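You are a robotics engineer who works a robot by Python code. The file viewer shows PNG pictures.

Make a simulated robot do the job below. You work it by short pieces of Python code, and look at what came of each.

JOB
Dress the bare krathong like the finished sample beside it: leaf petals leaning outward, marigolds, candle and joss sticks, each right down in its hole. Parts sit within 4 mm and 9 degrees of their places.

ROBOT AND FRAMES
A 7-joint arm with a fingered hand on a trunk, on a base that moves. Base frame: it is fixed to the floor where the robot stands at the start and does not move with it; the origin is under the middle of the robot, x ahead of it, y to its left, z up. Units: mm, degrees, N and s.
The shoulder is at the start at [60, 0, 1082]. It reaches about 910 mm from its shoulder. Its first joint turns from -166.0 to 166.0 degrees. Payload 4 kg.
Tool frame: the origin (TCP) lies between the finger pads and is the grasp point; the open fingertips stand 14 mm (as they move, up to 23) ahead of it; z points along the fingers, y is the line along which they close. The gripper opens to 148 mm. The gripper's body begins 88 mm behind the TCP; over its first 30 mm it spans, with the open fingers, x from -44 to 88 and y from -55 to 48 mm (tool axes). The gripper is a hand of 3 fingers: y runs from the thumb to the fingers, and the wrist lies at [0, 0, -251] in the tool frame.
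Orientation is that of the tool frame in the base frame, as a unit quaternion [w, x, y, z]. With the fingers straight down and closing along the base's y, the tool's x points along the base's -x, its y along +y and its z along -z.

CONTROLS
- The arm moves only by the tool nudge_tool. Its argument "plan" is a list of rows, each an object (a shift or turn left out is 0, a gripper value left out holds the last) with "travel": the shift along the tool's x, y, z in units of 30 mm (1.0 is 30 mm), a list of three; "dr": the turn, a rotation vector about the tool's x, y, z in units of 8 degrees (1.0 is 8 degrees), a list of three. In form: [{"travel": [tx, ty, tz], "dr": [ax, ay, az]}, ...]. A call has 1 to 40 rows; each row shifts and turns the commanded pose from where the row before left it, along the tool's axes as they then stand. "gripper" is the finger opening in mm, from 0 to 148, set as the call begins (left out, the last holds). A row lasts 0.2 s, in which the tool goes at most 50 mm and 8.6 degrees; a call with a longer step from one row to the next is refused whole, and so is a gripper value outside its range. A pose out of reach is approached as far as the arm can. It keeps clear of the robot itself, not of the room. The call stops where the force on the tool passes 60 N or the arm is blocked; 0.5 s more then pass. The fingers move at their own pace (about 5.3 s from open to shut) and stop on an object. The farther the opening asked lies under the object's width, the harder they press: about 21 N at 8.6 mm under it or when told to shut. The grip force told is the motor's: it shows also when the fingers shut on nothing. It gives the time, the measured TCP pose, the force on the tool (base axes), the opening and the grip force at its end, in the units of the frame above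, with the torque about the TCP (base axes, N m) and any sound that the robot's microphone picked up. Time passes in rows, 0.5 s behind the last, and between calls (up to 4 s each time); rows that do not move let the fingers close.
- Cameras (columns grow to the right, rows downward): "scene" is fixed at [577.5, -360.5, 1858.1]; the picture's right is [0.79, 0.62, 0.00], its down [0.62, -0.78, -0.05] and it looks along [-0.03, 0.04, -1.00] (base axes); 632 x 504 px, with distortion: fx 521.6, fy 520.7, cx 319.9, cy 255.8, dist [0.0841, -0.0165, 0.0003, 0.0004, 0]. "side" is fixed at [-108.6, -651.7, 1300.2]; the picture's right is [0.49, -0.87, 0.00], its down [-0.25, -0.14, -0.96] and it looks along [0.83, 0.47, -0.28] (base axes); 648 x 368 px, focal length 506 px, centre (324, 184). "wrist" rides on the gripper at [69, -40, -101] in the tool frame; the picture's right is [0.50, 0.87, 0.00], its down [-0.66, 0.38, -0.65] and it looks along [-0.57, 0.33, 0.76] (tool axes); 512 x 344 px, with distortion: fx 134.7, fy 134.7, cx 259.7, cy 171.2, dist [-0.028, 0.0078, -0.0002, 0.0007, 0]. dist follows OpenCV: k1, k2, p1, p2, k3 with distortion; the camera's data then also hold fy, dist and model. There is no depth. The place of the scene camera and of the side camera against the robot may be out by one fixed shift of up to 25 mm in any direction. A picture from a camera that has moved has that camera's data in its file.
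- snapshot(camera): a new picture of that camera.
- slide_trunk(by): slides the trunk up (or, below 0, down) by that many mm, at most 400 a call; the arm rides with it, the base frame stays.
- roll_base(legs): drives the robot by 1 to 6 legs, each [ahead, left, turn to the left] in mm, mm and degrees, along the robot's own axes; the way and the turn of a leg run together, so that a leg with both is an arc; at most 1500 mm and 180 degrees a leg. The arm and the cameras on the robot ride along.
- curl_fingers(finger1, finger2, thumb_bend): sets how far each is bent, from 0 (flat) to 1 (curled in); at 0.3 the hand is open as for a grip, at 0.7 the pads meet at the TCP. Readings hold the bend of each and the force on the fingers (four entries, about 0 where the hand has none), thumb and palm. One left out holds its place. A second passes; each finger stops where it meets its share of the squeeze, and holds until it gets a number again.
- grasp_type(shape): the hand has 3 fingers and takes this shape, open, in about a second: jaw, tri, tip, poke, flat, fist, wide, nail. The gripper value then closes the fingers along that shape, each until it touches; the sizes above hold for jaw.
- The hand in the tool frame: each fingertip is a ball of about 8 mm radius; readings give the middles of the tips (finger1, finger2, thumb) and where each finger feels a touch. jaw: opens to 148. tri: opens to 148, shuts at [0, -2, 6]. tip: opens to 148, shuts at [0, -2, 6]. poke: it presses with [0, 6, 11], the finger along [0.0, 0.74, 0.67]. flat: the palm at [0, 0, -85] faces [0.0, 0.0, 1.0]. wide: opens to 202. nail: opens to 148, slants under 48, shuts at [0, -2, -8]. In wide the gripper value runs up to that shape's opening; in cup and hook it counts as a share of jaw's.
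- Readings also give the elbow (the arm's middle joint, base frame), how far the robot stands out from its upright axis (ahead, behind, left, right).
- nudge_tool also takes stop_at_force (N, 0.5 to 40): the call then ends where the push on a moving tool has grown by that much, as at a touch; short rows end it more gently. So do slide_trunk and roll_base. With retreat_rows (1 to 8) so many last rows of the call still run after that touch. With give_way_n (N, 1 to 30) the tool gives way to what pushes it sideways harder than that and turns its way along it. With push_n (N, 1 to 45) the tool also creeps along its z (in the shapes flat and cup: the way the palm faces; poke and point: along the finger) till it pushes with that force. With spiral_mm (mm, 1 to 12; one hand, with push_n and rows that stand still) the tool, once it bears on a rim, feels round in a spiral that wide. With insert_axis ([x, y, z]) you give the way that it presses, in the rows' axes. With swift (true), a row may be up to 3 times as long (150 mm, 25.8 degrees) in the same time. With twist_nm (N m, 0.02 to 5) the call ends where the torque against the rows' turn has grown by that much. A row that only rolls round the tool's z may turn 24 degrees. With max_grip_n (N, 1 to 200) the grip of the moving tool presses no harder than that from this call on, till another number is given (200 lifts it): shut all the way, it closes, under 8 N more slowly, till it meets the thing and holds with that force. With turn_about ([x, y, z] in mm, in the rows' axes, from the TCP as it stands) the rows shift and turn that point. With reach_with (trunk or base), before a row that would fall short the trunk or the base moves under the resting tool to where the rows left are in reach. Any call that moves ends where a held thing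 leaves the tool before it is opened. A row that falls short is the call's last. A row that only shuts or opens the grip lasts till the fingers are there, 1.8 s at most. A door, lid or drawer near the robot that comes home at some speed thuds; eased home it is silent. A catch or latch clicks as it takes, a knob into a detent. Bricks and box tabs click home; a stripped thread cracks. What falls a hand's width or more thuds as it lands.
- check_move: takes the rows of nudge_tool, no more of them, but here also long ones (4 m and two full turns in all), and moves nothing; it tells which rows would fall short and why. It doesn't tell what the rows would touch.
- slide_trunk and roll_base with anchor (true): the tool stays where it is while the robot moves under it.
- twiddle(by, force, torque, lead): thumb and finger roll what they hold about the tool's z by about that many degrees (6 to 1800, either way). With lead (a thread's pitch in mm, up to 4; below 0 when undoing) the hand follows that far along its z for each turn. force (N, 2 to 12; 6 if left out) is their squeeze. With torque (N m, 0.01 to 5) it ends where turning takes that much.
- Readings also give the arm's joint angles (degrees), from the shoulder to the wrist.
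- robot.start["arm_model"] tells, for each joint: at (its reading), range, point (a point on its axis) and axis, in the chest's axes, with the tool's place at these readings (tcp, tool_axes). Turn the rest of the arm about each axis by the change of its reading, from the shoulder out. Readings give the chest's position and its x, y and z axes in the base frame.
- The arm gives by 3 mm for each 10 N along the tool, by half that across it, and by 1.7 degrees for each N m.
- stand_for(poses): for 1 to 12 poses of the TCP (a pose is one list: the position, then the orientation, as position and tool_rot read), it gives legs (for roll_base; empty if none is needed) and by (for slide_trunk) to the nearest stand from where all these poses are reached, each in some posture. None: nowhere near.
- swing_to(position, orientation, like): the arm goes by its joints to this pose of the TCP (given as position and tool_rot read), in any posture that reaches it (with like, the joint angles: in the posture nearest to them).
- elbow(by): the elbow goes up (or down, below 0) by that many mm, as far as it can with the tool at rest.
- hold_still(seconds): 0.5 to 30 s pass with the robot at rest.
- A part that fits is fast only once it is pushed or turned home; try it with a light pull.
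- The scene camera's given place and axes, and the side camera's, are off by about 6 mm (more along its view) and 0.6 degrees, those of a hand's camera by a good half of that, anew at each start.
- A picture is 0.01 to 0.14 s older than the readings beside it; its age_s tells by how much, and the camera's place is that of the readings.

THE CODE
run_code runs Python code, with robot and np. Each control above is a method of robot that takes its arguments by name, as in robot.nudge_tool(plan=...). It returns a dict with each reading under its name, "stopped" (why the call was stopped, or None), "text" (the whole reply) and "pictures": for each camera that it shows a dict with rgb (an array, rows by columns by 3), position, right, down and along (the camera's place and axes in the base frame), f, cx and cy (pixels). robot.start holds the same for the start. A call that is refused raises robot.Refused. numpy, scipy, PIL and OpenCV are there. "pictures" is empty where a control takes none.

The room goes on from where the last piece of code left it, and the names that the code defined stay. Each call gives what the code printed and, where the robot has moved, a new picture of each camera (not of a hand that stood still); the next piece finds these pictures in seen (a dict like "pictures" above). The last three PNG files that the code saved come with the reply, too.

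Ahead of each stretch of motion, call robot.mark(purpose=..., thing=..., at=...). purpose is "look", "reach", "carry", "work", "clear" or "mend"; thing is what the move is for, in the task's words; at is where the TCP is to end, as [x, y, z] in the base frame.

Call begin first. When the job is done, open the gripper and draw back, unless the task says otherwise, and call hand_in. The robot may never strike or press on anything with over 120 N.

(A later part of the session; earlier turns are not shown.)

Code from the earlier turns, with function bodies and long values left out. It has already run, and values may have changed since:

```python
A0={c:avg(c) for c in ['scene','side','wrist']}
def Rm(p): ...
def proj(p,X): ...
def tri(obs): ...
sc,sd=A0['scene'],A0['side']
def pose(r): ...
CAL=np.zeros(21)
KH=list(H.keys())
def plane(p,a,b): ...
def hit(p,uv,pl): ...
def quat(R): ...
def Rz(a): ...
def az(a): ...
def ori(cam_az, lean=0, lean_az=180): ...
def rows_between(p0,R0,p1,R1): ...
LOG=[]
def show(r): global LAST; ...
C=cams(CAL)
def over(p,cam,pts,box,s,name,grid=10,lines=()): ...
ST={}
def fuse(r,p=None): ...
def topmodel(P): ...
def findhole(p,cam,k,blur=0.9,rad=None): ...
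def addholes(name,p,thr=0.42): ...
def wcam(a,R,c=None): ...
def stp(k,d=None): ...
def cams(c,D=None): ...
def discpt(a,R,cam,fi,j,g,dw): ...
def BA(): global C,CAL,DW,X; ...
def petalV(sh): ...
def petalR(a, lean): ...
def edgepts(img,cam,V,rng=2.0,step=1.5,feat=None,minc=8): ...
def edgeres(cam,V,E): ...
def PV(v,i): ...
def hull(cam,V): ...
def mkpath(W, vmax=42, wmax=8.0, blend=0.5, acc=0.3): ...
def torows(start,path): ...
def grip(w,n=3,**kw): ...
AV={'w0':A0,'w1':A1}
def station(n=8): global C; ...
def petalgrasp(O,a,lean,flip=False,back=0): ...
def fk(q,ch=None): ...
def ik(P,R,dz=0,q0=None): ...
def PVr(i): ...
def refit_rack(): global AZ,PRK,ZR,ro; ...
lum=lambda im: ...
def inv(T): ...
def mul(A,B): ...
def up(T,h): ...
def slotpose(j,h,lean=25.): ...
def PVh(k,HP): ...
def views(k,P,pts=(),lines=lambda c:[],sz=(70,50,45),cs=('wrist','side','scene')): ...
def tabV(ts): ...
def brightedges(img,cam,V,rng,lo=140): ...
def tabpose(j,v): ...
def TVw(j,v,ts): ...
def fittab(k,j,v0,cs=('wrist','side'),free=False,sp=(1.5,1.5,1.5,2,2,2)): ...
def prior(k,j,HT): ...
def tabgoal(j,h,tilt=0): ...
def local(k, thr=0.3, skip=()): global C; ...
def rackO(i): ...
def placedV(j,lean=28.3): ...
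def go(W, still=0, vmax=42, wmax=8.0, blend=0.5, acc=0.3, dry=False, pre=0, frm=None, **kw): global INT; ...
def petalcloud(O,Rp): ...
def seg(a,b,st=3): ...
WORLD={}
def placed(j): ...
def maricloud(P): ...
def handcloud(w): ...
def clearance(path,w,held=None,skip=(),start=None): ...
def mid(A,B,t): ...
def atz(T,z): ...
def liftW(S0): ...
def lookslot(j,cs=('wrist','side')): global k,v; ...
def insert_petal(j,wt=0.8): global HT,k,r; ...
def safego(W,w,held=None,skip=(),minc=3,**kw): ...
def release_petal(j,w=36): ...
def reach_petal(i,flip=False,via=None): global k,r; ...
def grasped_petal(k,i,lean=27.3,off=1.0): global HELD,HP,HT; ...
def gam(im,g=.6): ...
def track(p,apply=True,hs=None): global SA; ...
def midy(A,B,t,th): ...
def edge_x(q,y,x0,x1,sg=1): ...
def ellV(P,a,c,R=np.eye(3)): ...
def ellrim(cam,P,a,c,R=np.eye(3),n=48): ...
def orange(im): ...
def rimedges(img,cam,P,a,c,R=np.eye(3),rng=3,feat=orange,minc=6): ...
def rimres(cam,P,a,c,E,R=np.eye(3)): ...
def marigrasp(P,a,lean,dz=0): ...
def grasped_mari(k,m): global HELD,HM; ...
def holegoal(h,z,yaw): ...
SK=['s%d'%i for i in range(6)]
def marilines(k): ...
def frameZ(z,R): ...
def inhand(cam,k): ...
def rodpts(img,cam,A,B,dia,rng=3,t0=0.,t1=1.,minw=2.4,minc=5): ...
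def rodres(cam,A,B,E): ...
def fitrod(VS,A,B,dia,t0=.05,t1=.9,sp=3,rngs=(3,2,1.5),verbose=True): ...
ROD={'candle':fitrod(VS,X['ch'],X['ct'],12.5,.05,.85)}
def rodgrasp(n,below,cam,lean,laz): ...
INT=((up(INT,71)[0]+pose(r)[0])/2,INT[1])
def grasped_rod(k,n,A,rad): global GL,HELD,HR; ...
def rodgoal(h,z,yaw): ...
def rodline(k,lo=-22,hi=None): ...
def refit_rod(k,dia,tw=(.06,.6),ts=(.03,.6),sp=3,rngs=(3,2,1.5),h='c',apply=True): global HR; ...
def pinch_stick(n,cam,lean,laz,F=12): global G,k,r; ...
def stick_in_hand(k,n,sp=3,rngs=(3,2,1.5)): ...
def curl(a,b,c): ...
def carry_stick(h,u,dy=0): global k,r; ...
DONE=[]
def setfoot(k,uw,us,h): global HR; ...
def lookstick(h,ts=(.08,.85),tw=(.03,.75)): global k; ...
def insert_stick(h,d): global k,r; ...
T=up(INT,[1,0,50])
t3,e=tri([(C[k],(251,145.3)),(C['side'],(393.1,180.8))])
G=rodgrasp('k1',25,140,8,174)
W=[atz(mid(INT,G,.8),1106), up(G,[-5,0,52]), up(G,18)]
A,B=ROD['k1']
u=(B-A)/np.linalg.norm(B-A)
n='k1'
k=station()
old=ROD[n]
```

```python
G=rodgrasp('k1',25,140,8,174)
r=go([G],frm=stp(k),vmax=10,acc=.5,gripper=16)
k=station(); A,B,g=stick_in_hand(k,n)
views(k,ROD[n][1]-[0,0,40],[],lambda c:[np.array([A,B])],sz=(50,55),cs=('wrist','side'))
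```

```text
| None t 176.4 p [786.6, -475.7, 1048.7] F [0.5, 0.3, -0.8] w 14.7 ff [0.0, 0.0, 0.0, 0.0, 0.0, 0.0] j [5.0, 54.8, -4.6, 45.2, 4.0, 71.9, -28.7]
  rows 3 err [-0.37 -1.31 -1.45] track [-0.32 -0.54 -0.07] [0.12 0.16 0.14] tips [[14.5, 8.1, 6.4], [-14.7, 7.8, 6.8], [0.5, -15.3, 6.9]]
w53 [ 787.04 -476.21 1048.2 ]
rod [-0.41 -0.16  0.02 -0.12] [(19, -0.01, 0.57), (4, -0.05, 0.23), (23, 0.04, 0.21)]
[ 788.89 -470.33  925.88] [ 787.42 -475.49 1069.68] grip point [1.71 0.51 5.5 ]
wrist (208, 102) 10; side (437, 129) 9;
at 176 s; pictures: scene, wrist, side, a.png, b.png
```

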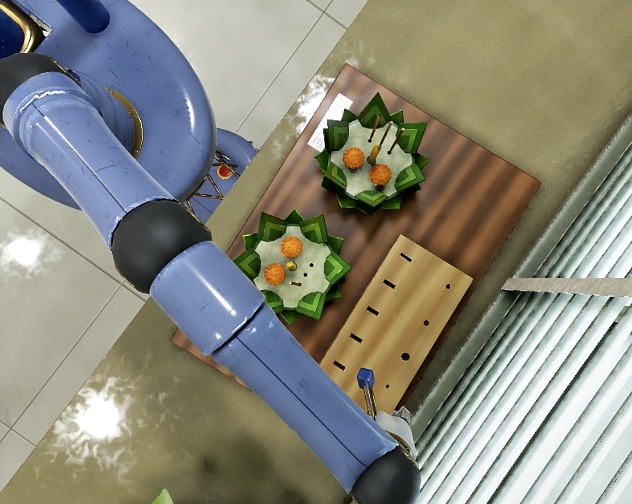

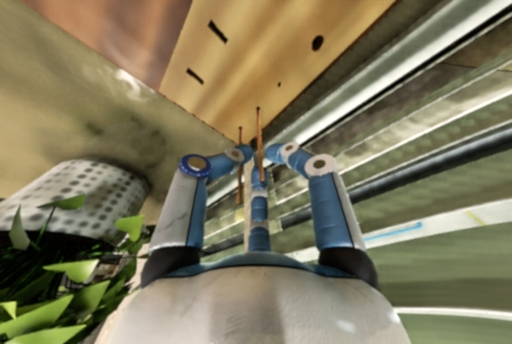

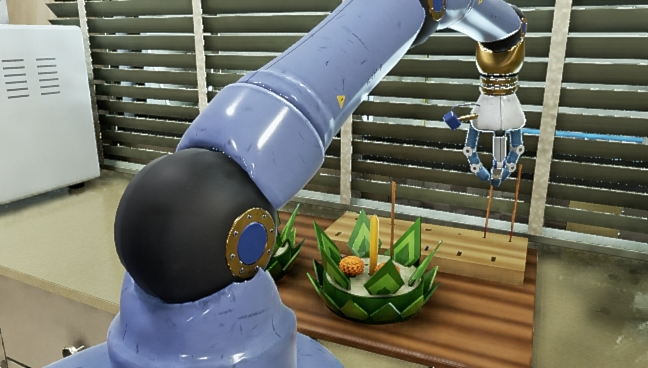

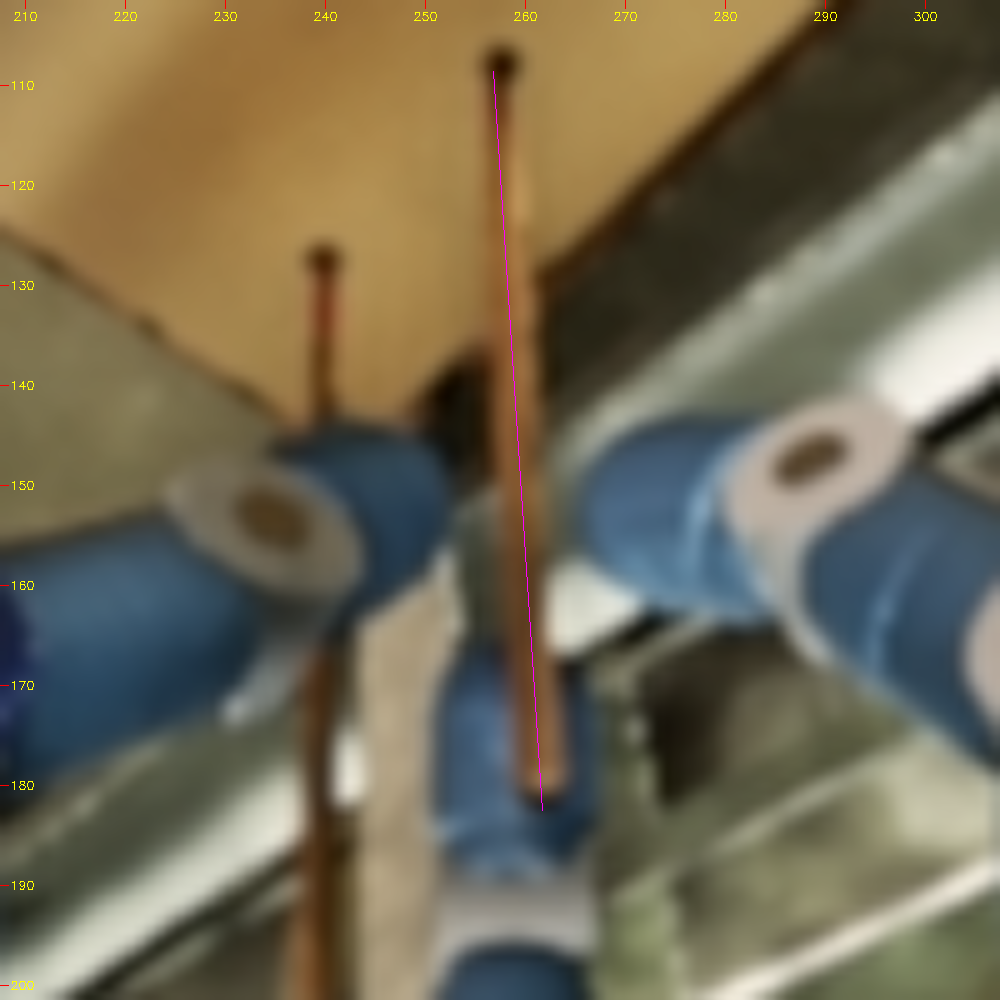

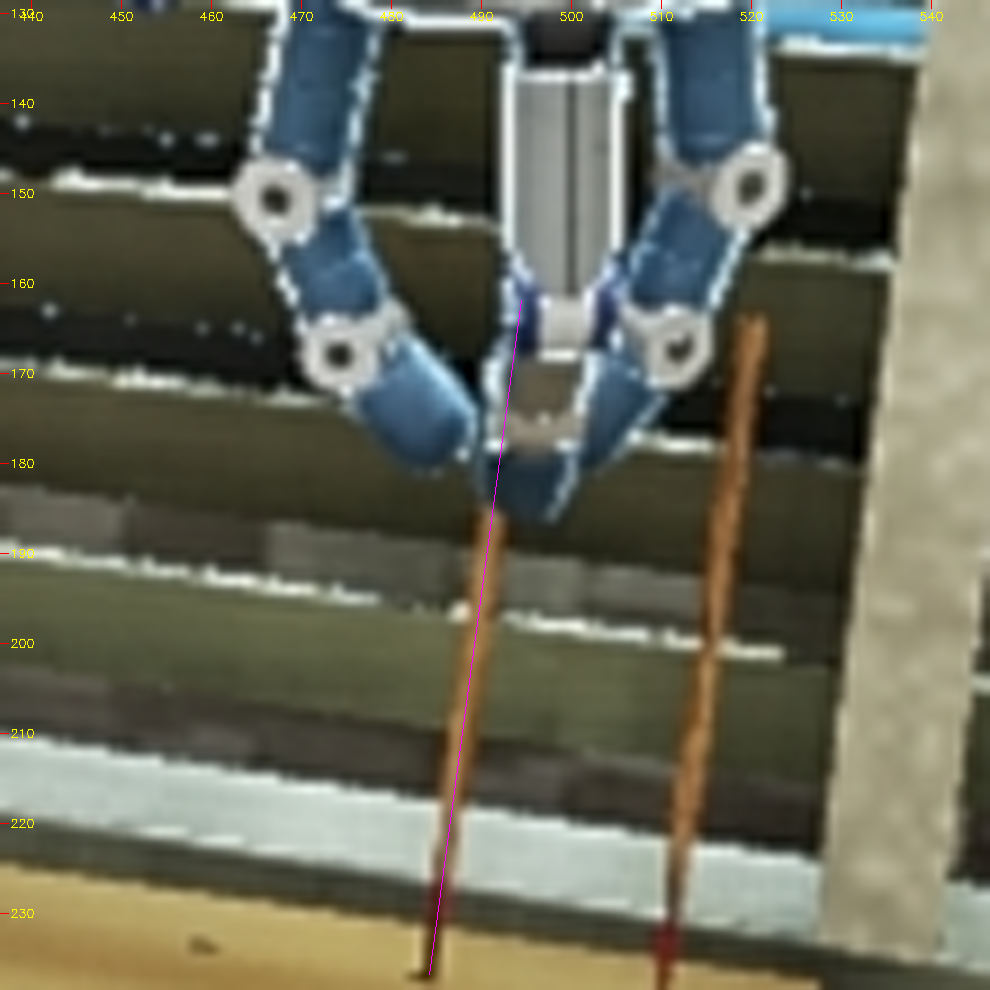

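```python
S0=stp(k);d=S0[1]@[g[0]+.5,g[1],0];print(d)
r=go([up(S0,d)],frm=S0)
k=station(); A,B,g=stick_in_hand(k,n)
if np.hypot(*g[:2])<1.5:
    r=curl(.71,.71,.707)
    k=station(); A,B,g=stick_in_hand(k,n,sp=1,rngs=(2,1.5))
views(k,ROD[n][1]-[0,0,40],[],lambda c:[np.array([A,B])],sz=(50,55),cs=('wrist','side'))
```

```text
[-0.28  2.25 -0.08]
| None t 177.0 p [785.7, -472.7, 1048.1] F [0.3, 0.0, -0.2] w 14.7 ff [0.0, 0.0, 0.0, 0.1, 0.0, 0.1] j [4.7, 54.6, -4.6, 45.8, 3.9, 71.7, -28.5]
  rows 1 err [-1.05  1.26 -0.02] track [-0.89  0.29 -0.58] [0.1  0.14 0.12] tips [[14.5, 8.1, 6.4], [-14.7, 7.8, 6.8], [0.5, -15.3, 6.9]]
w54 [ 786.5  -473.8  1048.55]
rod [-0.37 -0.14 -0.16 -0.15] [(22, -0.03, 0.34), (3, 0.08, 0.06), (23, 0.04, 0.21)]
[ 788.93 -470.3   925.88] [ 787.24 -475.52 1069.68] grip point [-0.73  0.03  5.5 ]
| None t 178.2 p [785.7, -472.9, 1048.2] F [-0.1, -0.2, -0.5] w 0.3 ff [1.1, 0.8, 0.1, 0.1, 0.5, 0.1] j [4.8, 54.6, -4.6, 45.7, 3.9, 71.7, -28.5]
   [0.69, 0.69, 0.7] [[8.6, 4.1, 6.2], [-9.1, 5.0, 5.5], [0.6, -8.9, 5.9]] [[2.2, 2.1, 6.1], [-2.2, 2.4, 5.5], [-0.2, -2.2, 6.6]] 1.4 [0.06, 0.08, -0.36]
w55 [ 786.5  -473.94 1048.64]
rod [-0.28 -0.04 -0.31  1.97] [(19, 0.0, 0.34), (4, -0.02, 0.22), (23, -0.05, 0.15)]
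[ 789.02 -470.21  925.88] [ 787.09 -473.4  1069.68] grip point [1.08 0.59 5.5 ]
wrist (207, 103) 10; side (437, 129) 9;
at 178 s; pictures: scene, wrist, side, a.png, b.png
```

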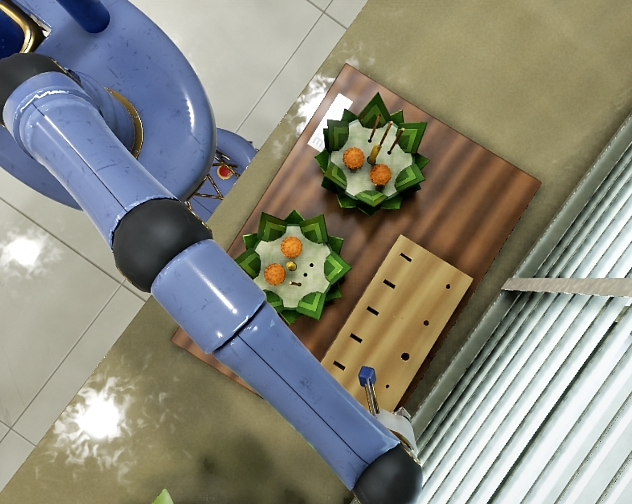

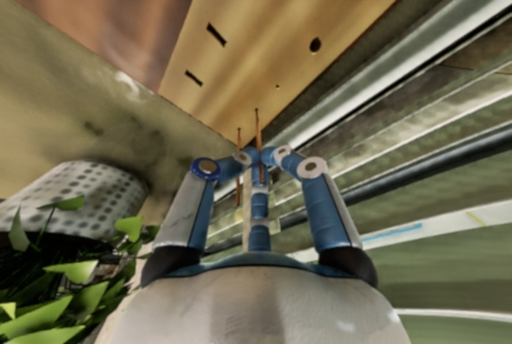

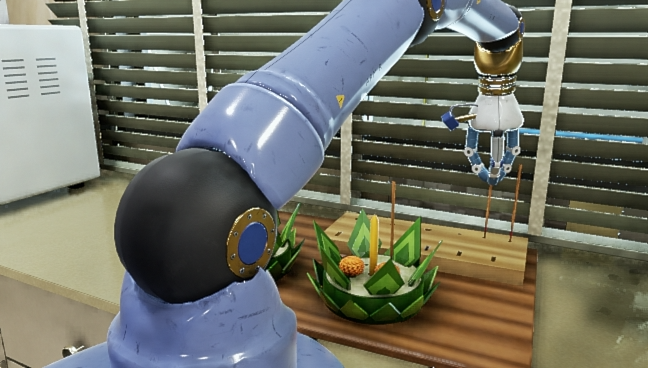

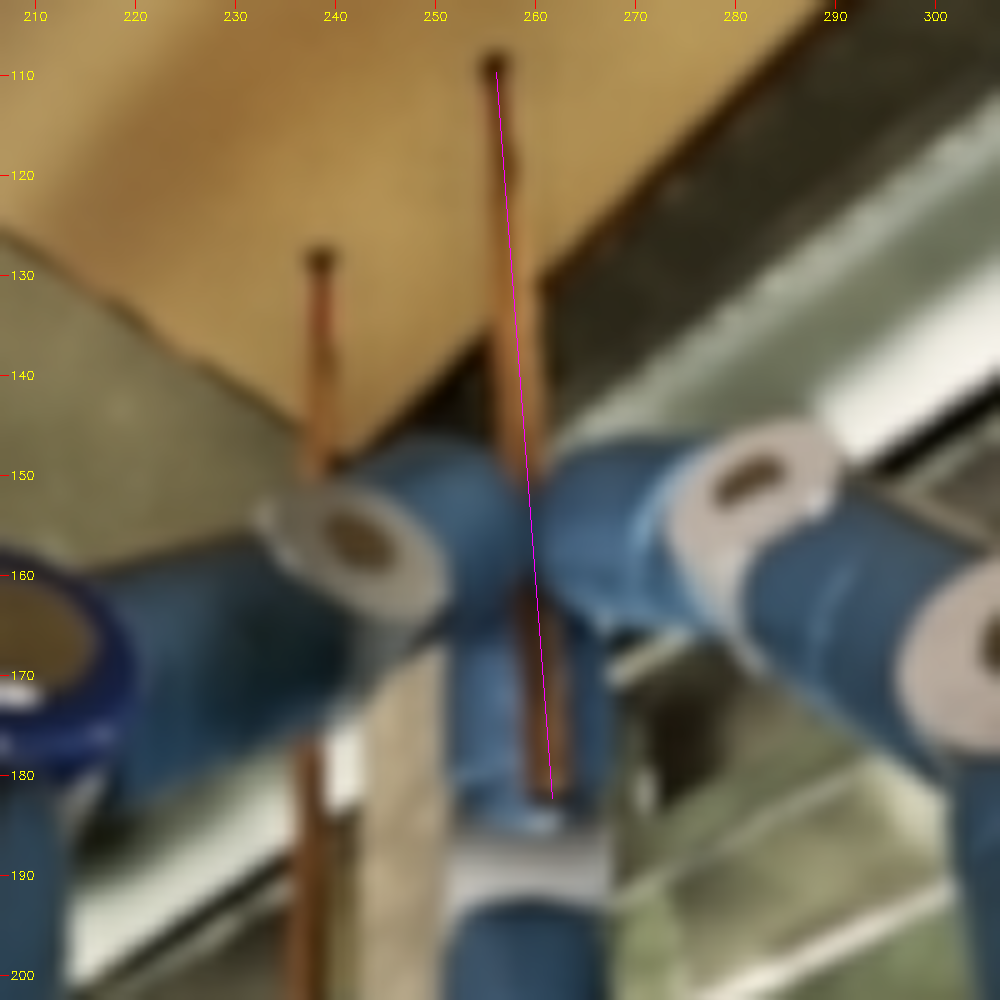

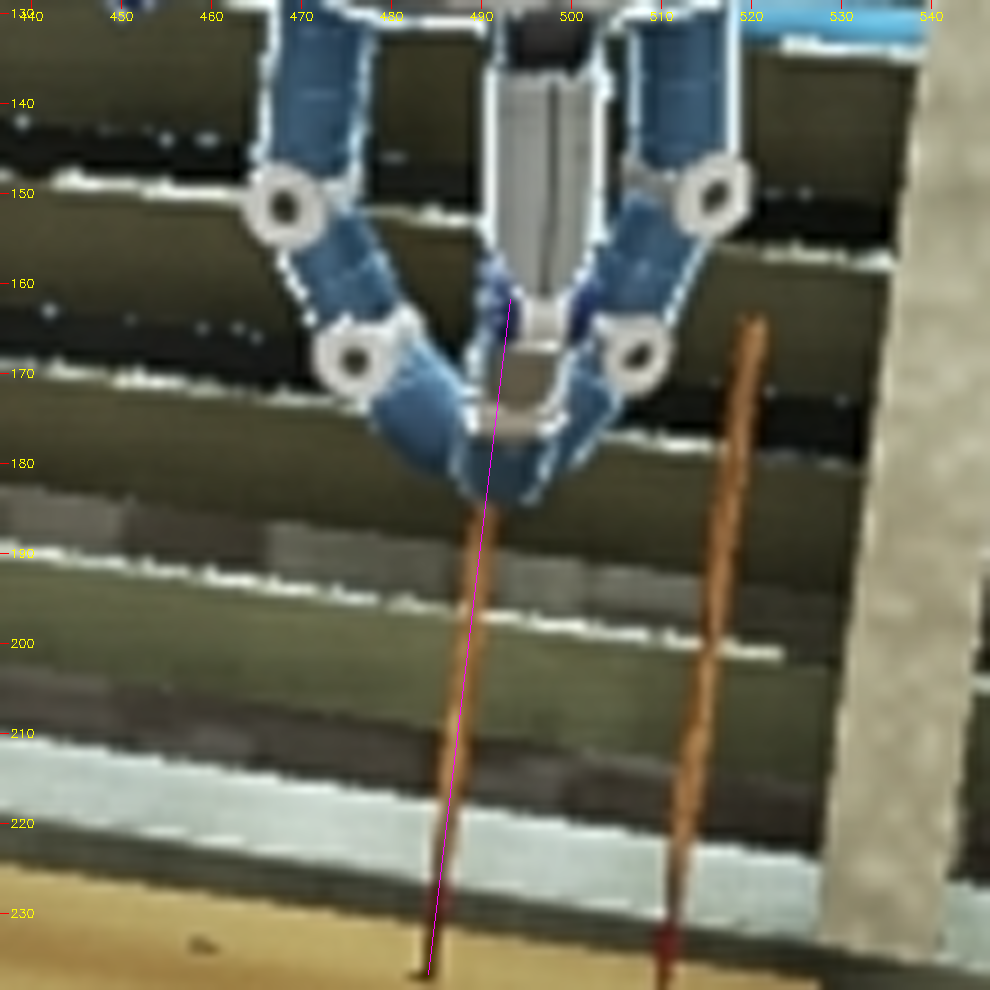

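```python
for q in LOG[-16:]:
    print(q['t'],q.get('shape'),q.get('bend'),q.get('finger forces'),q.get('finger_force'),q.get('fingertips'),q.get('touch'))
s=robot.snapshot(camera='wrist');print(s['text'])
```

```text
152.4 jaw [0.63, 0.63, 0.62] [0.1, 0.1, 0.0, 0.0, 0.0, 0.1] 0.1 [[19.3, 11.3, 6.5], [-19.0, 11.4, 4.6], [0.1, -21.9, 5.7]] None
153.4 jaw [0.63, 0.63, 0.62] [0.0, 0.0, 0.0, 0.1, 0.1, 0.0] 0.1 [[19.3, 11.3, 6.5], [-19.0, 11.4, 4.6], [0.1, -21.9, 5.7]] None
155.8 jaw [0.7, 0.7, 0.7] [0.0, 0.1, 0.1, 0.0, 0.1, 0.0] 11.8 [[6.9, 2.8, 6.0], [-7.9, 1.4, 5.1], [0.8, -4.7, 5.0]] None
156.4 jaw [0.7, 0.7, 0.7] [0.0, 0.0, 0.0, 0.0, 0.0, 0.0] 2.1 [[7.0, 3.7, 6.0], [-9.1, 2.9, 5.2], [0.9, -5.1, 4.0]] None
157.9 jaw [0.65, 0.66, 0.65] [0.0, 0.0, 0.1, 0.1, 0.0, 0.1] 0.0 [[14.7, 8.2, 6.6], [-14.5, 8.8, 6.0], [0.3, -15.7, 5.4]] None
158.5 jaw [0.65, 0.66, 0.65] [0.0, 0.0, 0.1, 0.0, 0.0, 0.1] 0.0 [[14.7, 8.2, 6.6], [-14.5, 8.8, 6.0], [-0.2, -15.7, 4.9]] None
159.7 fingers [0.69, 0.69, 0.68] [0.0, 0.0, 0.0, 0.0, 0.0, 0.0] 0.0 [[9.2, 5.0, 5.6], [-8.4, 5.1, 5.9], [-0.2, -10.8, 5.2]] None
160.8 fingers [0.69, 0.7, 0.7] [2.6, 2.5, 0.0, 0.1, 3.3, 0.0] 3.8 [[8.8, 3.9, 5.9], [-6.8, 4.2, 5.1], [0.0, -7.8, 6.3]] [[1.8, 0.7, 5.8], [-2.2, 2.4, 5.2], [-0.5, -2.0, 8.1]]
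165.4 fingers [0.69, 0.7, 0.7] [2.6, 2.5, 0.0, 0.0, 3.0, 0.1] 3.4 [[8.8, 3.9, 5.9], [-6.8, 4.2, 5.1], [-0.2, -7.5, 5.1]] [[1.9, 2.1, 6.3], [-1.4, 1.0, 5.6], [0.1, -1.6, 7.4]]
166.8 fingers [0.69, 0.7, 0.7] [2.4, 2.5, 0.0, 0.0, 3.0, 0.1] 4.1 [[8.8, 3.9, 5.9], [-6.8, 4.2, 5.1], [-0.2, -7.5, 5.1]] [[1.8, 1.5, 5.2], [-2.1, 1.0, 6.0], [-0.8, -2.1, 6.7]]
169.6 fingers [0.69, 0.7, 0.7] [3.0, 2.7, 0.0, 0.0, 3.1, 0.0] 4.3 [[8.8, 3.9, 5.9], [-8.1, 3.7, 5.2], [-0.2, -7.5, 5.1]] [[2.1, 0.7, 5.8], [-1.6, 0.5, 6.3], [-0.1, -1.2, 5.9]]
172.6 jaw [0.62, 0.62, 0.63] [0.0, 0.0, 0.1, 0.1, 0.0, 0.1] 0.1 [[18.0, 11.5, 5.8], [-19.8, 10.2, 5.9], [-0.7, -22.5, 6.0]] None
175.3 jaw [0.62, 0.62, 0.63] [0.0, 0.0, 0.1, 0.0, 0.0, 0.0] 0.0 [[18.0, 11.5, 5.8], [-19.8, 10.2, 5.9], [-0.7, -22.5, 6.0]] None
176.4 jaw [0.66, 0.66, 0.66] [0.0, 0.0, 0.0, 0.0, 0.0, 0.0] 0.1 [[14.5, 8.1, 6.4], [-14.7, 7.8, 6.8], [0.5, -15.3, 6.9]] None
177.0 jaw [0.66, 0.66, 0.66] [0.0, 0.0, 0.0, 0.1, 0.0, 0.1] 0.1 [[14.5, 8.1, 6.4], [-14.7, 7.8, 6.8], [0.5, -15.3, 6.9]] None
178.2 fingers [0.69, 0.69, 0.7] [1.1, 0.8, 0.1, 0.1, 0.5, 0.1] 1.4 [[8.6, 4.1, 6.2], [-9.1, 5.0, 5.5], [0.6, -8.9, 5.9]] [[2.2, 2.1, 6.1], [-2.2, 2.4, 5.5], [-0.2, -2.2, 6.6]]
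taken
at 178 s; pictures: none, as the robot has not moved
```

```python
r=curl(.71,.71,.707)
k=station(); A,B,g=stick_in_hand(k,n,sp=1,rngs=(2,1.5))
views(k,ROD[n][1]-[0,0,40],[],lambda c:[np.array([A,B])],sz=(50,),cs=('wrist',))
```

```text
| None t 179.1 p [785.6, -472.9, 1048.3] F [-0.4, 0.3, 0.5] w 0.0 ff [2.9, 3.0, 0.0, 0.1, 2.8, 0.0] j [4.8, 54.6, -4.6, 45.7, 3.9, 71.8, -28.5]
   [0.7, 0.69, 0.7] [[6.6, 4.0, 5.9], [-7.9, 5.5, 6.0], [-0.1, -7.7, 5.8]] [[1.5, 2.4, 6.0], [-2.7, 1.7, 5.2], [0.0, -2.0, 6.4]] 4.1 [0.17, 0.06, 0.21]
w56 [ 786.45 -473.94 1048.74]
rod [-0.49  0.11 -0.14  1.02] [(22, 0.01, 0.4), (4, -0.02, 0.18), (23, 0.0, 0.23)]
[ 788.81 -470.05  925.88] [ 787.26 -474.35 1069.68] grip point [0.32 0.47 5.5 ]
wrist (207, 103) 10;
at 179 s; pictures: scene, wrist, side, a.png
```

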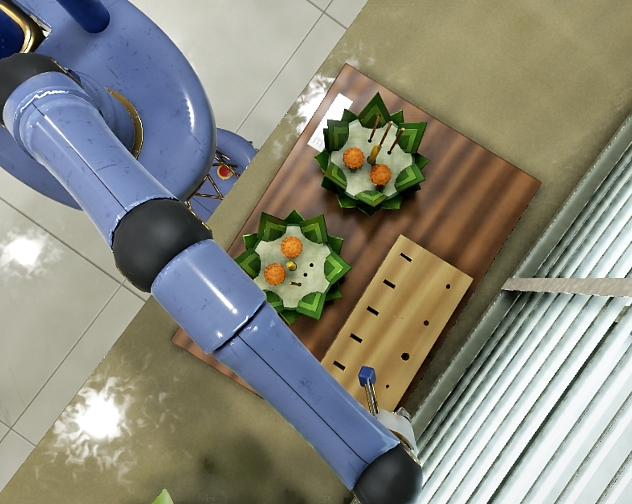

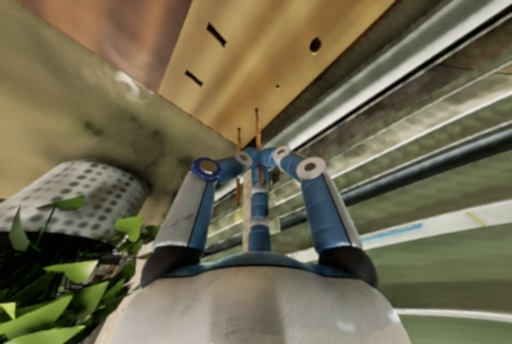

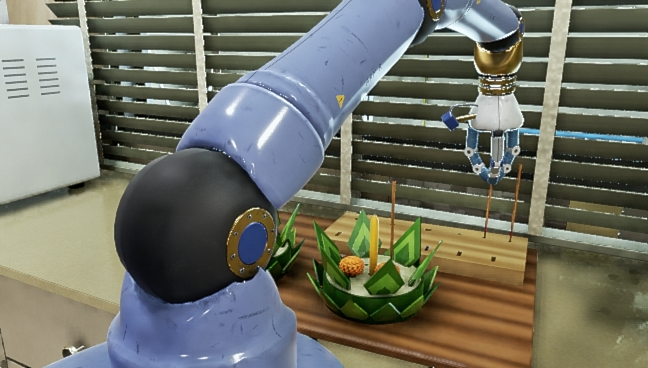

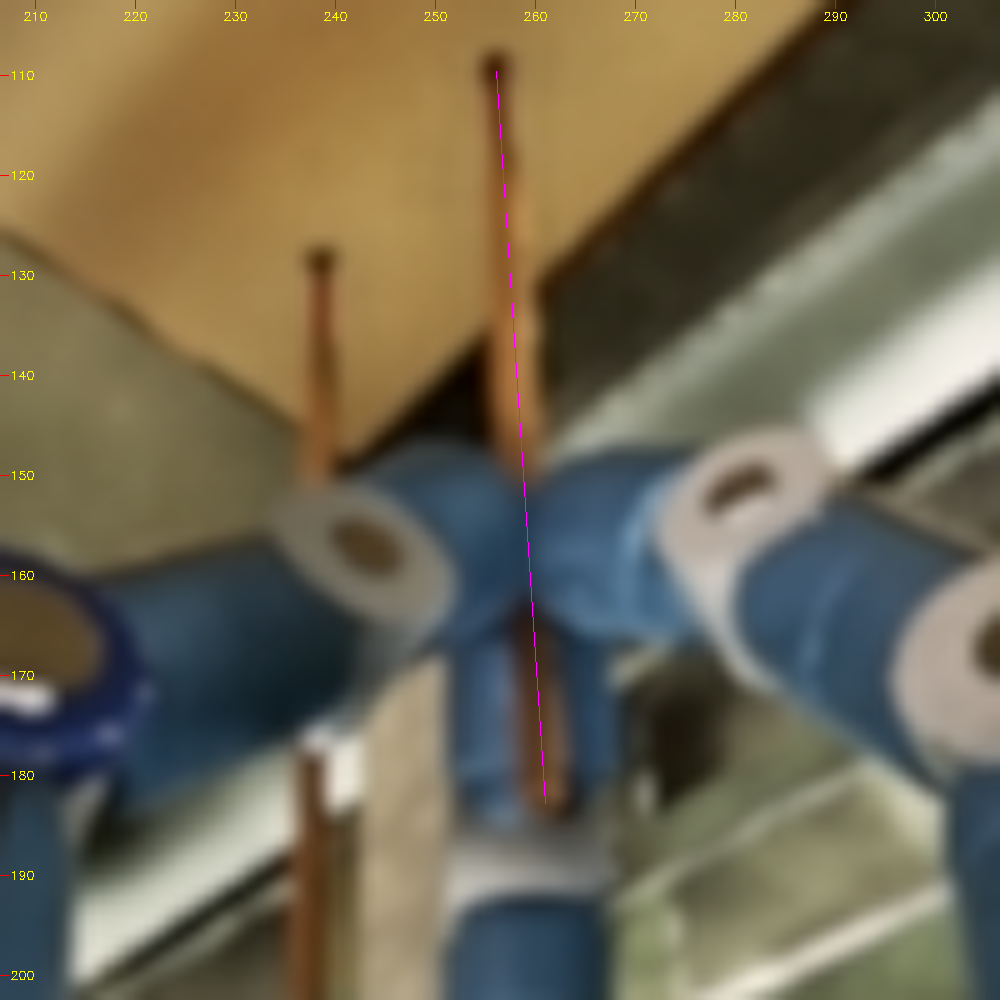

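```python
grasped_rod(k,n,A,2.5);YW=156.5-140;h='j2';u=(B-A)/np.linalg.norm(B-A);print(u,GL,HR[0]-HR[1][:,2]*22)
def stickpath(h,u,d=(0,0)):
    T=up(rodgoal(h,58,YW),[d[0],d[1],0]);S0=INT
    return [up(S0,u*[1,1,0]*20+[0,0,38]),up(S0,[-25,10,70]),(T[0]*[1,1,0]+[115,-12,1165],mid(S0,T,.6)[1]),(T[0]*[1,1,0]+[18,2,1165],T[1]),T]
W=stickpath(h,u)
print([w[0] for w in W]);print(clearance(mkpath([INT]+W,vmax=20,acc=.25,blend=.45),2,HELD));go(W,vmax=20,acc=.25,blend=.45,dry=True);
print(clearance([rodgoal(h,0,YW)],2,HELD,skip=('top',),start=W[-1]))
```

```text
[-0.01 -0.03  1.  ] 117.00030656227813 [ 12.61 -14.04 143.71]
[array([ 786.24, -473.54, 1086.6 ]), array([ 761.46, -462.95, 1118.6 ]), array([ 664.26, -374.05, 1165.  ]), array([ 567.26, -360.05, 1165.  ]), array([ 549.26, -362.05, 1120.09])]
clear 22 {'k2': (13.6, 0.0), 'Candle': (17.9, 21.8), 'J3': (15.6, 21.8), 'blind': (19.0, 0.0)}
13.6
22 every row is in reach

clear 1 {'Candle': (13.5, 0.8), 'J3': (3.1, 0.5)}
3.1
at 179 s; pictures: scene, wrist, side
```

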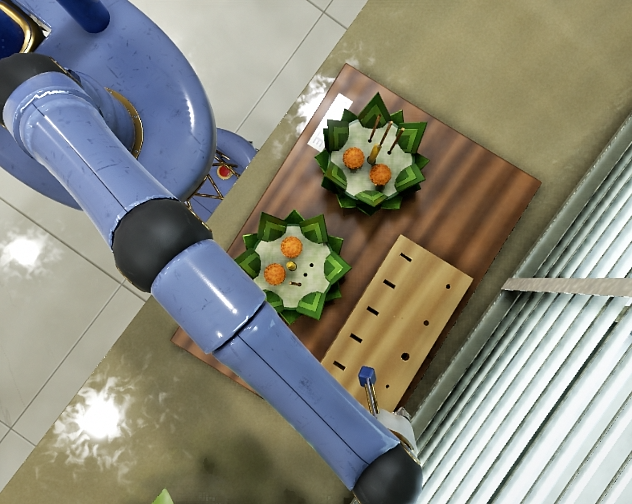

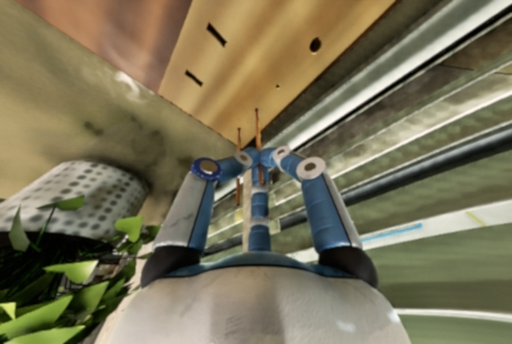

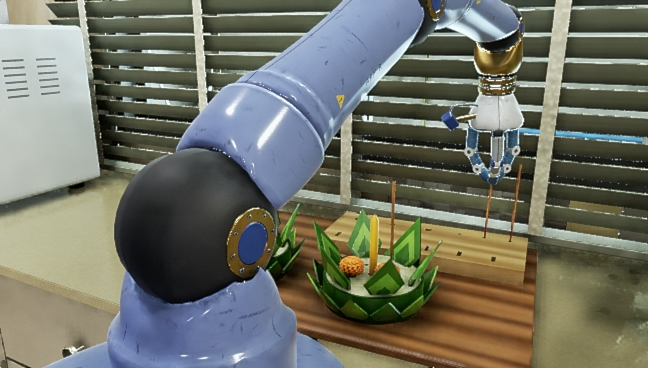

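```python
sc={}
for yw in (-20,-15,-10,-5,0,5,10):
    sc[yw]=clearance([rodgoal(h,0,yw)],2,HELD,skip=('top',),start=rodgoal(h,58,yw))
YW=max(sc,key=sc.get);print(sc,YW)
def carry_stick2(h,u,d=(0,0)):
    global k,r
    W=stickpath(h,u,d)
    robot.mark(purpose='carry',thing='joss stick',at=rodgoal(h,0,YW)[0].tolist())
    r=safego(W,2,HELD,vmax=20,still=1,acc=.25,blend=.45)
    k=station();local(k,skip=SK+['m1','m2','c']+DONE);print(rodline(k)-X[h])
    views(k,rodline(k)[0]+[0,0,50],[X[q] for q in KH[3:6]],lambda c:[rodline(k)],sz=(50,55),cs=('wrist','side'))
carry_stick2(h,u)
```

```text
clear 1 {'Candle': (12.2, 0.8), 'J3': (4.3, 0.8)}
clear 1 {'Candle': (12.2, 0.8), 'J3': (5.7, 0.8)}
clear 1 {'Candle': (12.2, 0.8), 'J3': (6.9, 0.8)}
clear 1 {'Candle': (12.3, 0.8), 'J3': (7.9, 0.8)}
clear 1 {'Candle': (12.5, 0.8), 'J3': (7.3, 0.5)}
clear 1 {'Candle': (12.7, 0.8), 'J3': (6.2, 0.5)}
clear 1 {'Candle': (13.0, 0.8), 'J3': (5.0, 0.5)}
{-20: 4.3, -15: 5.7, -10: 6.9, -5: 7.9, 0: 7.3, 5: 6.2, 10: 5.0} -5
clear 22 {'k2': (13.6, 0.0), 'Candle': (17.9, 21.8), 'J3': (15.6, 21.8), 'blind': (19.0, 0.0)}
| None t 183.8 p [548.7, -362.6, 1119.7] F [-0.6, 1.0, 0.2] w 0.0 ff [2.9, 3.0, 0.0, 0.0, 2.8, 0.0] j [-12.1, 7.8, -4.8, 109.0, -4.5, 56.8, -6.0]
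  rows 23 err [-0.64 -0.84 -0.39] track [-0.63 -0.85 -0.39] [ 0.   -0.03  0.16] tips [[6.6, 4.0, 5.9], [-7.9, 5.5, 6.0], [-0.1, -7.7, 5.8]]
Traceback (most recent call last):
  File "code14", line 44, in station
    ST[k]=fuse(LAST,AV[k]['wrist']);C=cams(CAL);print(k,ST[k][0]);return k
                                      ~~~~^^^^^
  File "code12", line 67, in cams
    C={'scene':adj(sc,c[0:3]+c[3:6],c[6:9]),'side':adj(sd,c[0:3]+c[9:12],c[12:15])}
               ~~~^^^^^^^^^^^^^^^^^^^^^^^^^
  File "code6", line 25, in adj
    q=dict(p); R=Rm(p); q['position']=p['position']+(dp@R if local else dp)
                 ~~^^^
  File "code3", line 4, in Rm
    R=np.array([p['right'],p['down'],p['along']],float); u,s,vt=np.linalg.svd(R); return u@vt
                ~^^^^^^^^^
KeyError: 'right'
at 184 s; pictures: scene, wrist, side
```

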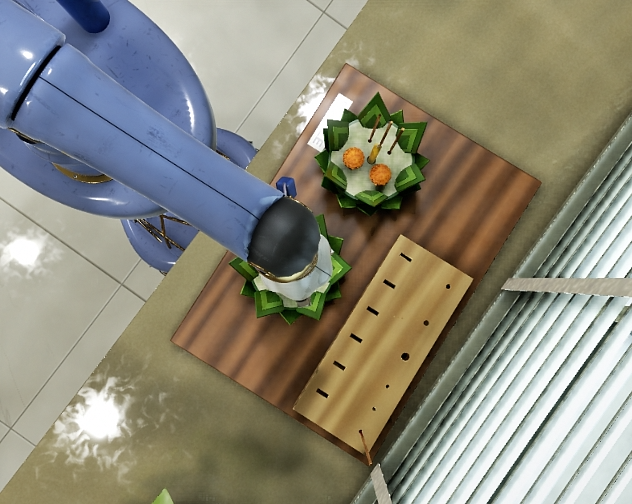

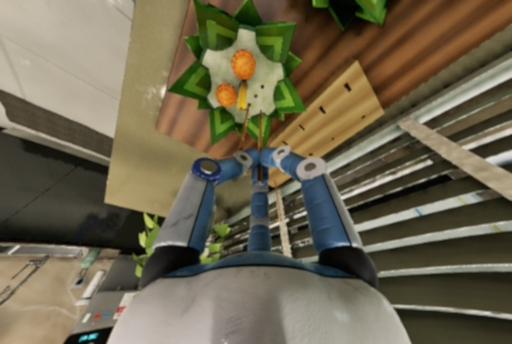

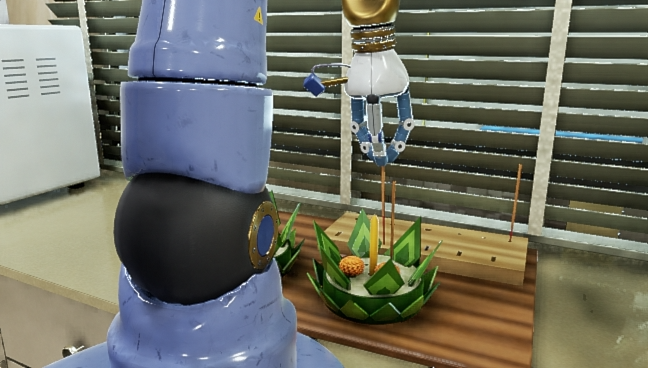

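```python
print(sd.keys(), sd is A0['side'], sd is robot.start['pictures']['side'])
oldC=C['scene']
sc=robot.start['pictures']['scene'] if sd is robot.start['pictures']['side'] else A0['scene']
Cn=cams(CAL)['scene'];print(Cn['position']-oldC['position'],Rm(Cn)-Rm(oldC),proj(Cn,X['c'])-proj(oldC,X['c']))
C=cams(CAL);k=list(AV)[-1];print(k,ST[k][0])
local(k,skip=SK+['m1','m2','c']+DONE);print(rodline(k)-X[h])
views(k,rodline(k)[0]+[0,0,50],[X[q] for q in KH[3:6]],lambda c:[rodline(k)],sz=(42,55),cs=('wrist','side'))
```

```text
dict_keys(['position', 'right', 'down', 'along', 'f', 'cx', 'cy', 'age_s', 'rgb', 'sd']) True False
[0. 0. 0.] [[0. 0. 0.]
 [0. 0. 0.]
 [0. 0. 0.]] [[0. 0.]]
w57 [ 549.54 -362.25 1119.54]
local ['j1', 'j2'] [ 0.5  -0.01  0.1 ] rms 0.04
[[  0.8   -0.49  35.55]
 [  0.69  -0.5  200.55]]
wrist (215, 76) 11; side (326, 159) 9;
at 184 s; pictures: a.png, b.png
```

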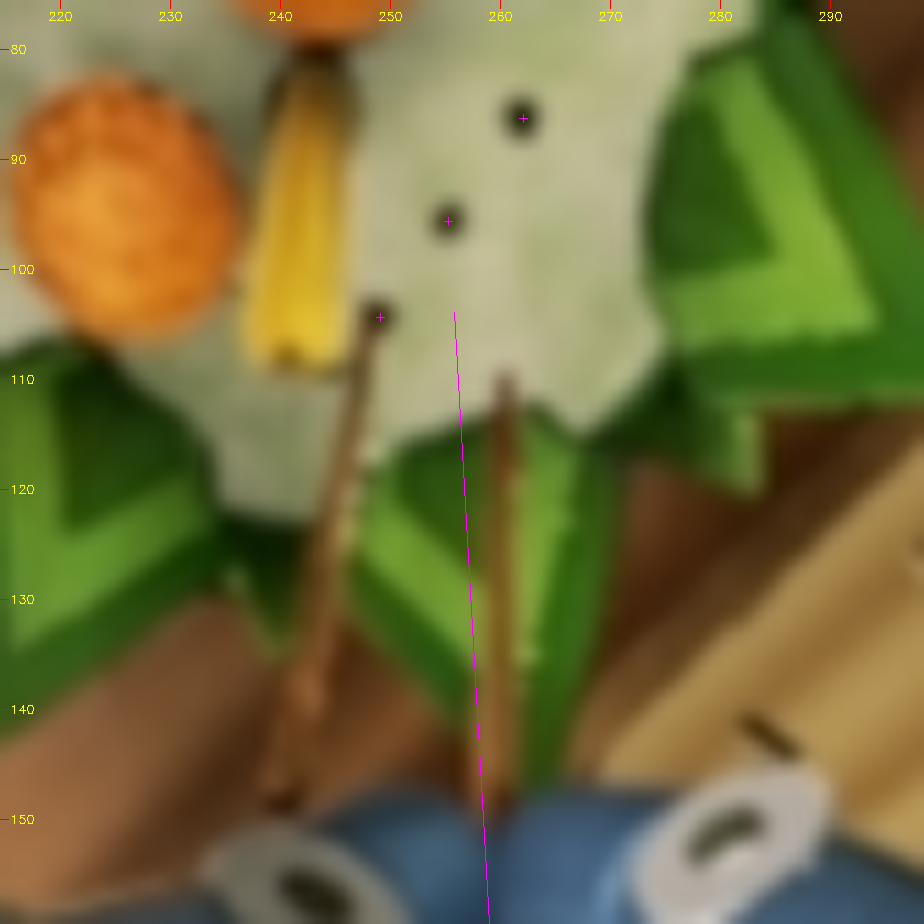

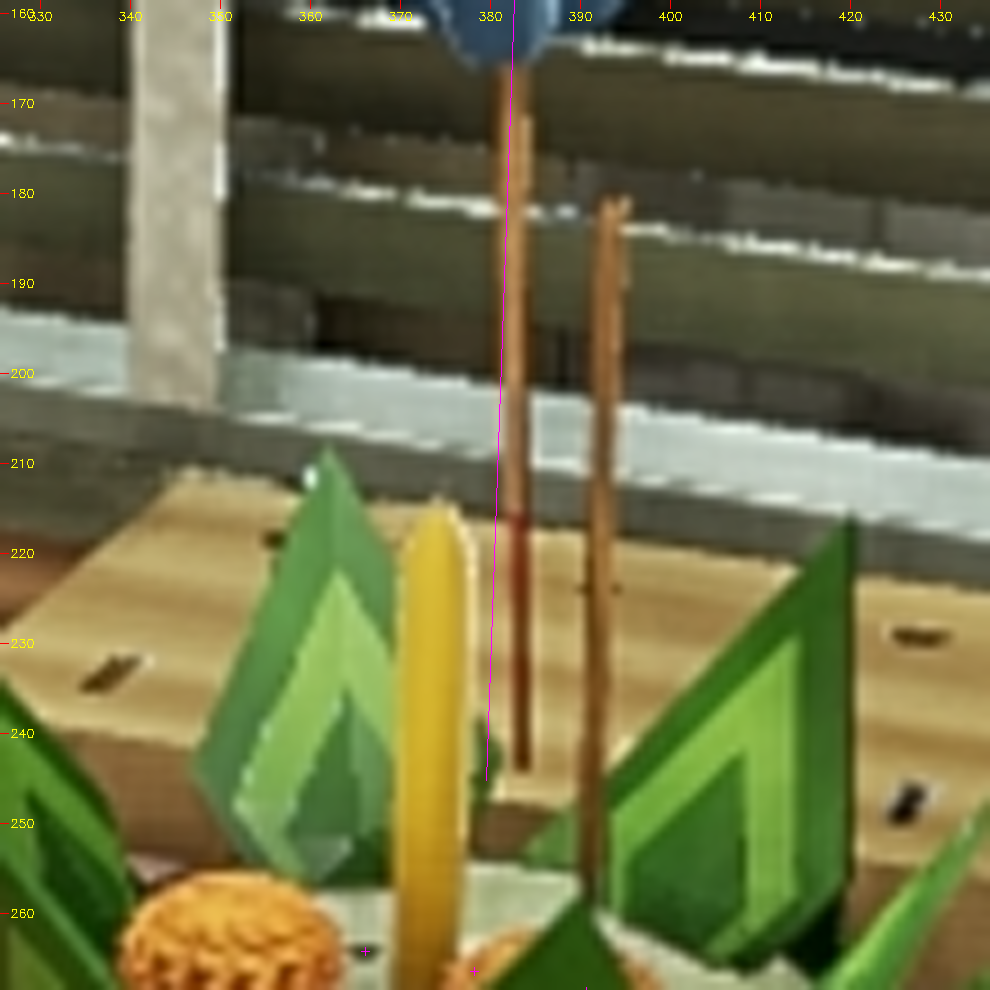

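```python
setfoot(k,(260.5,109.6),(383.6,244.1),h)
refit_rod(k,3.6,(.03,.75),(.02,.85),sp=1.5,rngs=(2,1.5),h=h);print('in hand',HR[0]-HR[1][:,2]*22)
print(rodgoal(h,35,YW), clearance([rodgoal(h,0,YW)],2,HELD,skip=('top',),start=rodgoal(h,35,YW)))
views(k,rodline(k)[0]+[0,0,50],[X[q] for q in KH[3:6]],lambda c:[rodline(k)],sz=(42,55),cs=('wrist','side'))
```

```text
foot [14.24 -2.03 32.74] [0.33 0.33] len 142.472720519024 139.00030656227813
rod [-0.64  0.17 -0.56  0.22] [(18, 0.01, 0.13), (35, 0.04, 0.31)]
foot [13.28 -1.82 36.19] grip [  0.44  -0.2  174.58] tilt [-5.3   0.67]
in hand [  7.99  -2.39 144.68]
clear 1 {'M2': (22.6, 0.0), 'M1': (19.3, 0.0), 'Candle': (6.1, 0.0), 'J3': (7.9, 0.8)}
(array([ 550.15, -362.13, 1097.07]), array([[-0.27,  0.96,  0.03],
       [ 0.96,  0.27, -0.05],
       [-0.05,  0.02, -1.  ]])) 6.1
wrist (220, 82) 11; side (330, 157) 9;
at 184 s; pictures: a.png, b.png
```

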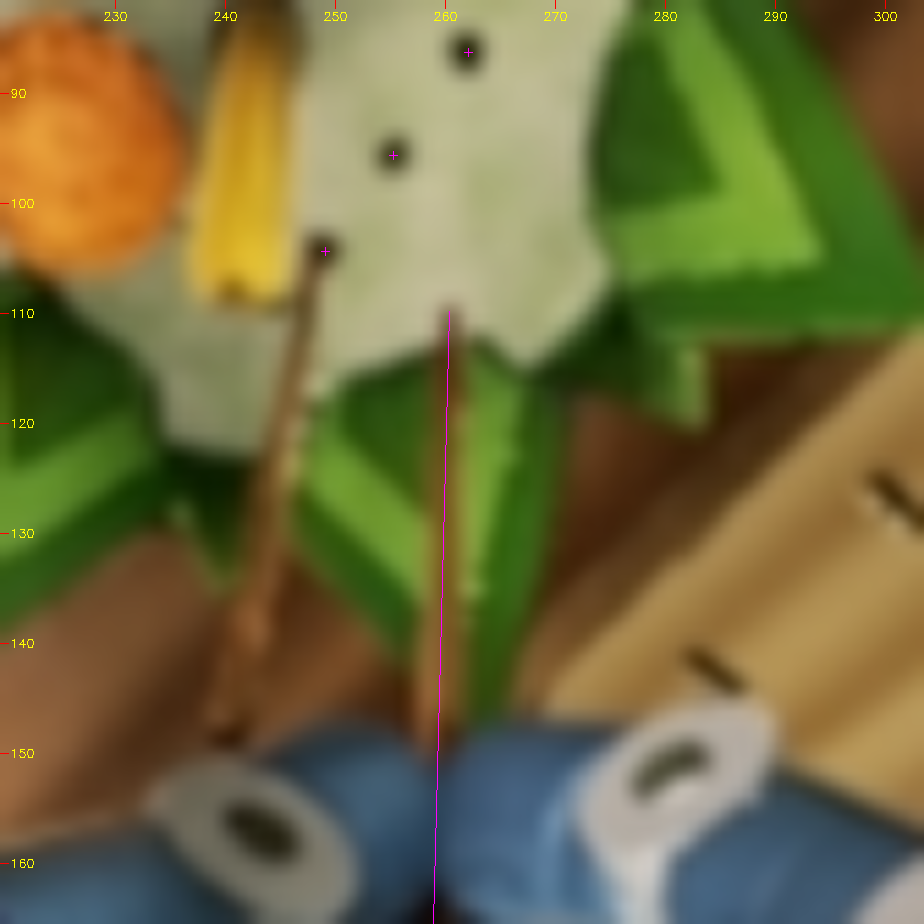

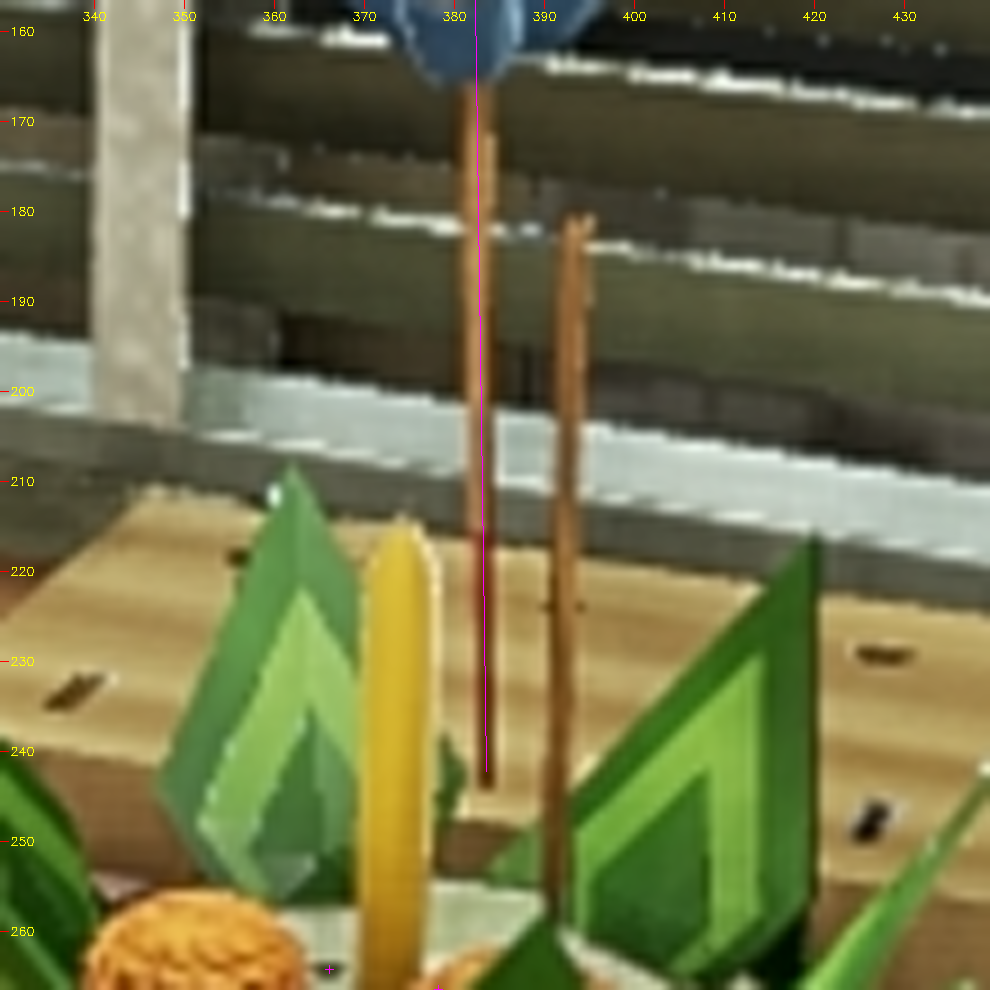

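```python
def reheld():
    global HELD
    HELD=(seg(HR[0]-HR[1][:,2]*23,HR[0]+HR[1][:,2]*(GL+25)),2.2)
reheld()
r=safego([rodgoal(h,35,YW)],2,HELD,skip=('top',),frm=stp(k),vmax=7,wmax=2,acc=.4)
lookstick(h)
```

```text
clear 5 {'Candle': (18.2, 4.8), 'J3': (10.0, 4.8)}
| None t 185.3 p [549.3, -362.7, 1098.1] F [-0.2, 0.5, -0.7] w 0.0 ff [2.9, 2.9, 0.0, 0.0, 2.7, 0.0] j [-10.9, 12.7, -4.8, 106.4, -2.2, 59.5, -8.0]
  rows 5 err [-0.85 -0.57  1.03] track [-0.04 -0.95  0.64] [ 0.17 -0.07 -0.27] tips [[6.6, 4.0, 5.9], [-7.9, 5.5, 6.0], [-0.1, -7.7, 5.8]]
w58 [ 550.05 -362.95 1098.13]
local ['j1'] [-0.27  0.25 -0.09] rms 0.08
expected [-0.29 -0.34 13.96]
rod [ 1.04 -0.3   0.17 -0.  ] [(18, -0.0, 0.14), (33, -0.02, 0.23)]
foot [ 0.75 -0.63 13.96] grip [ -0.2   -0.56 152.96] tilt [-0.39  0.03]
in hand [  7.43  -1.46 144.73]
wrist (227, 87) 15; side (330, 184) 10;
at 185 s; pictures: scene, wrist, side, a.png, b.png
```

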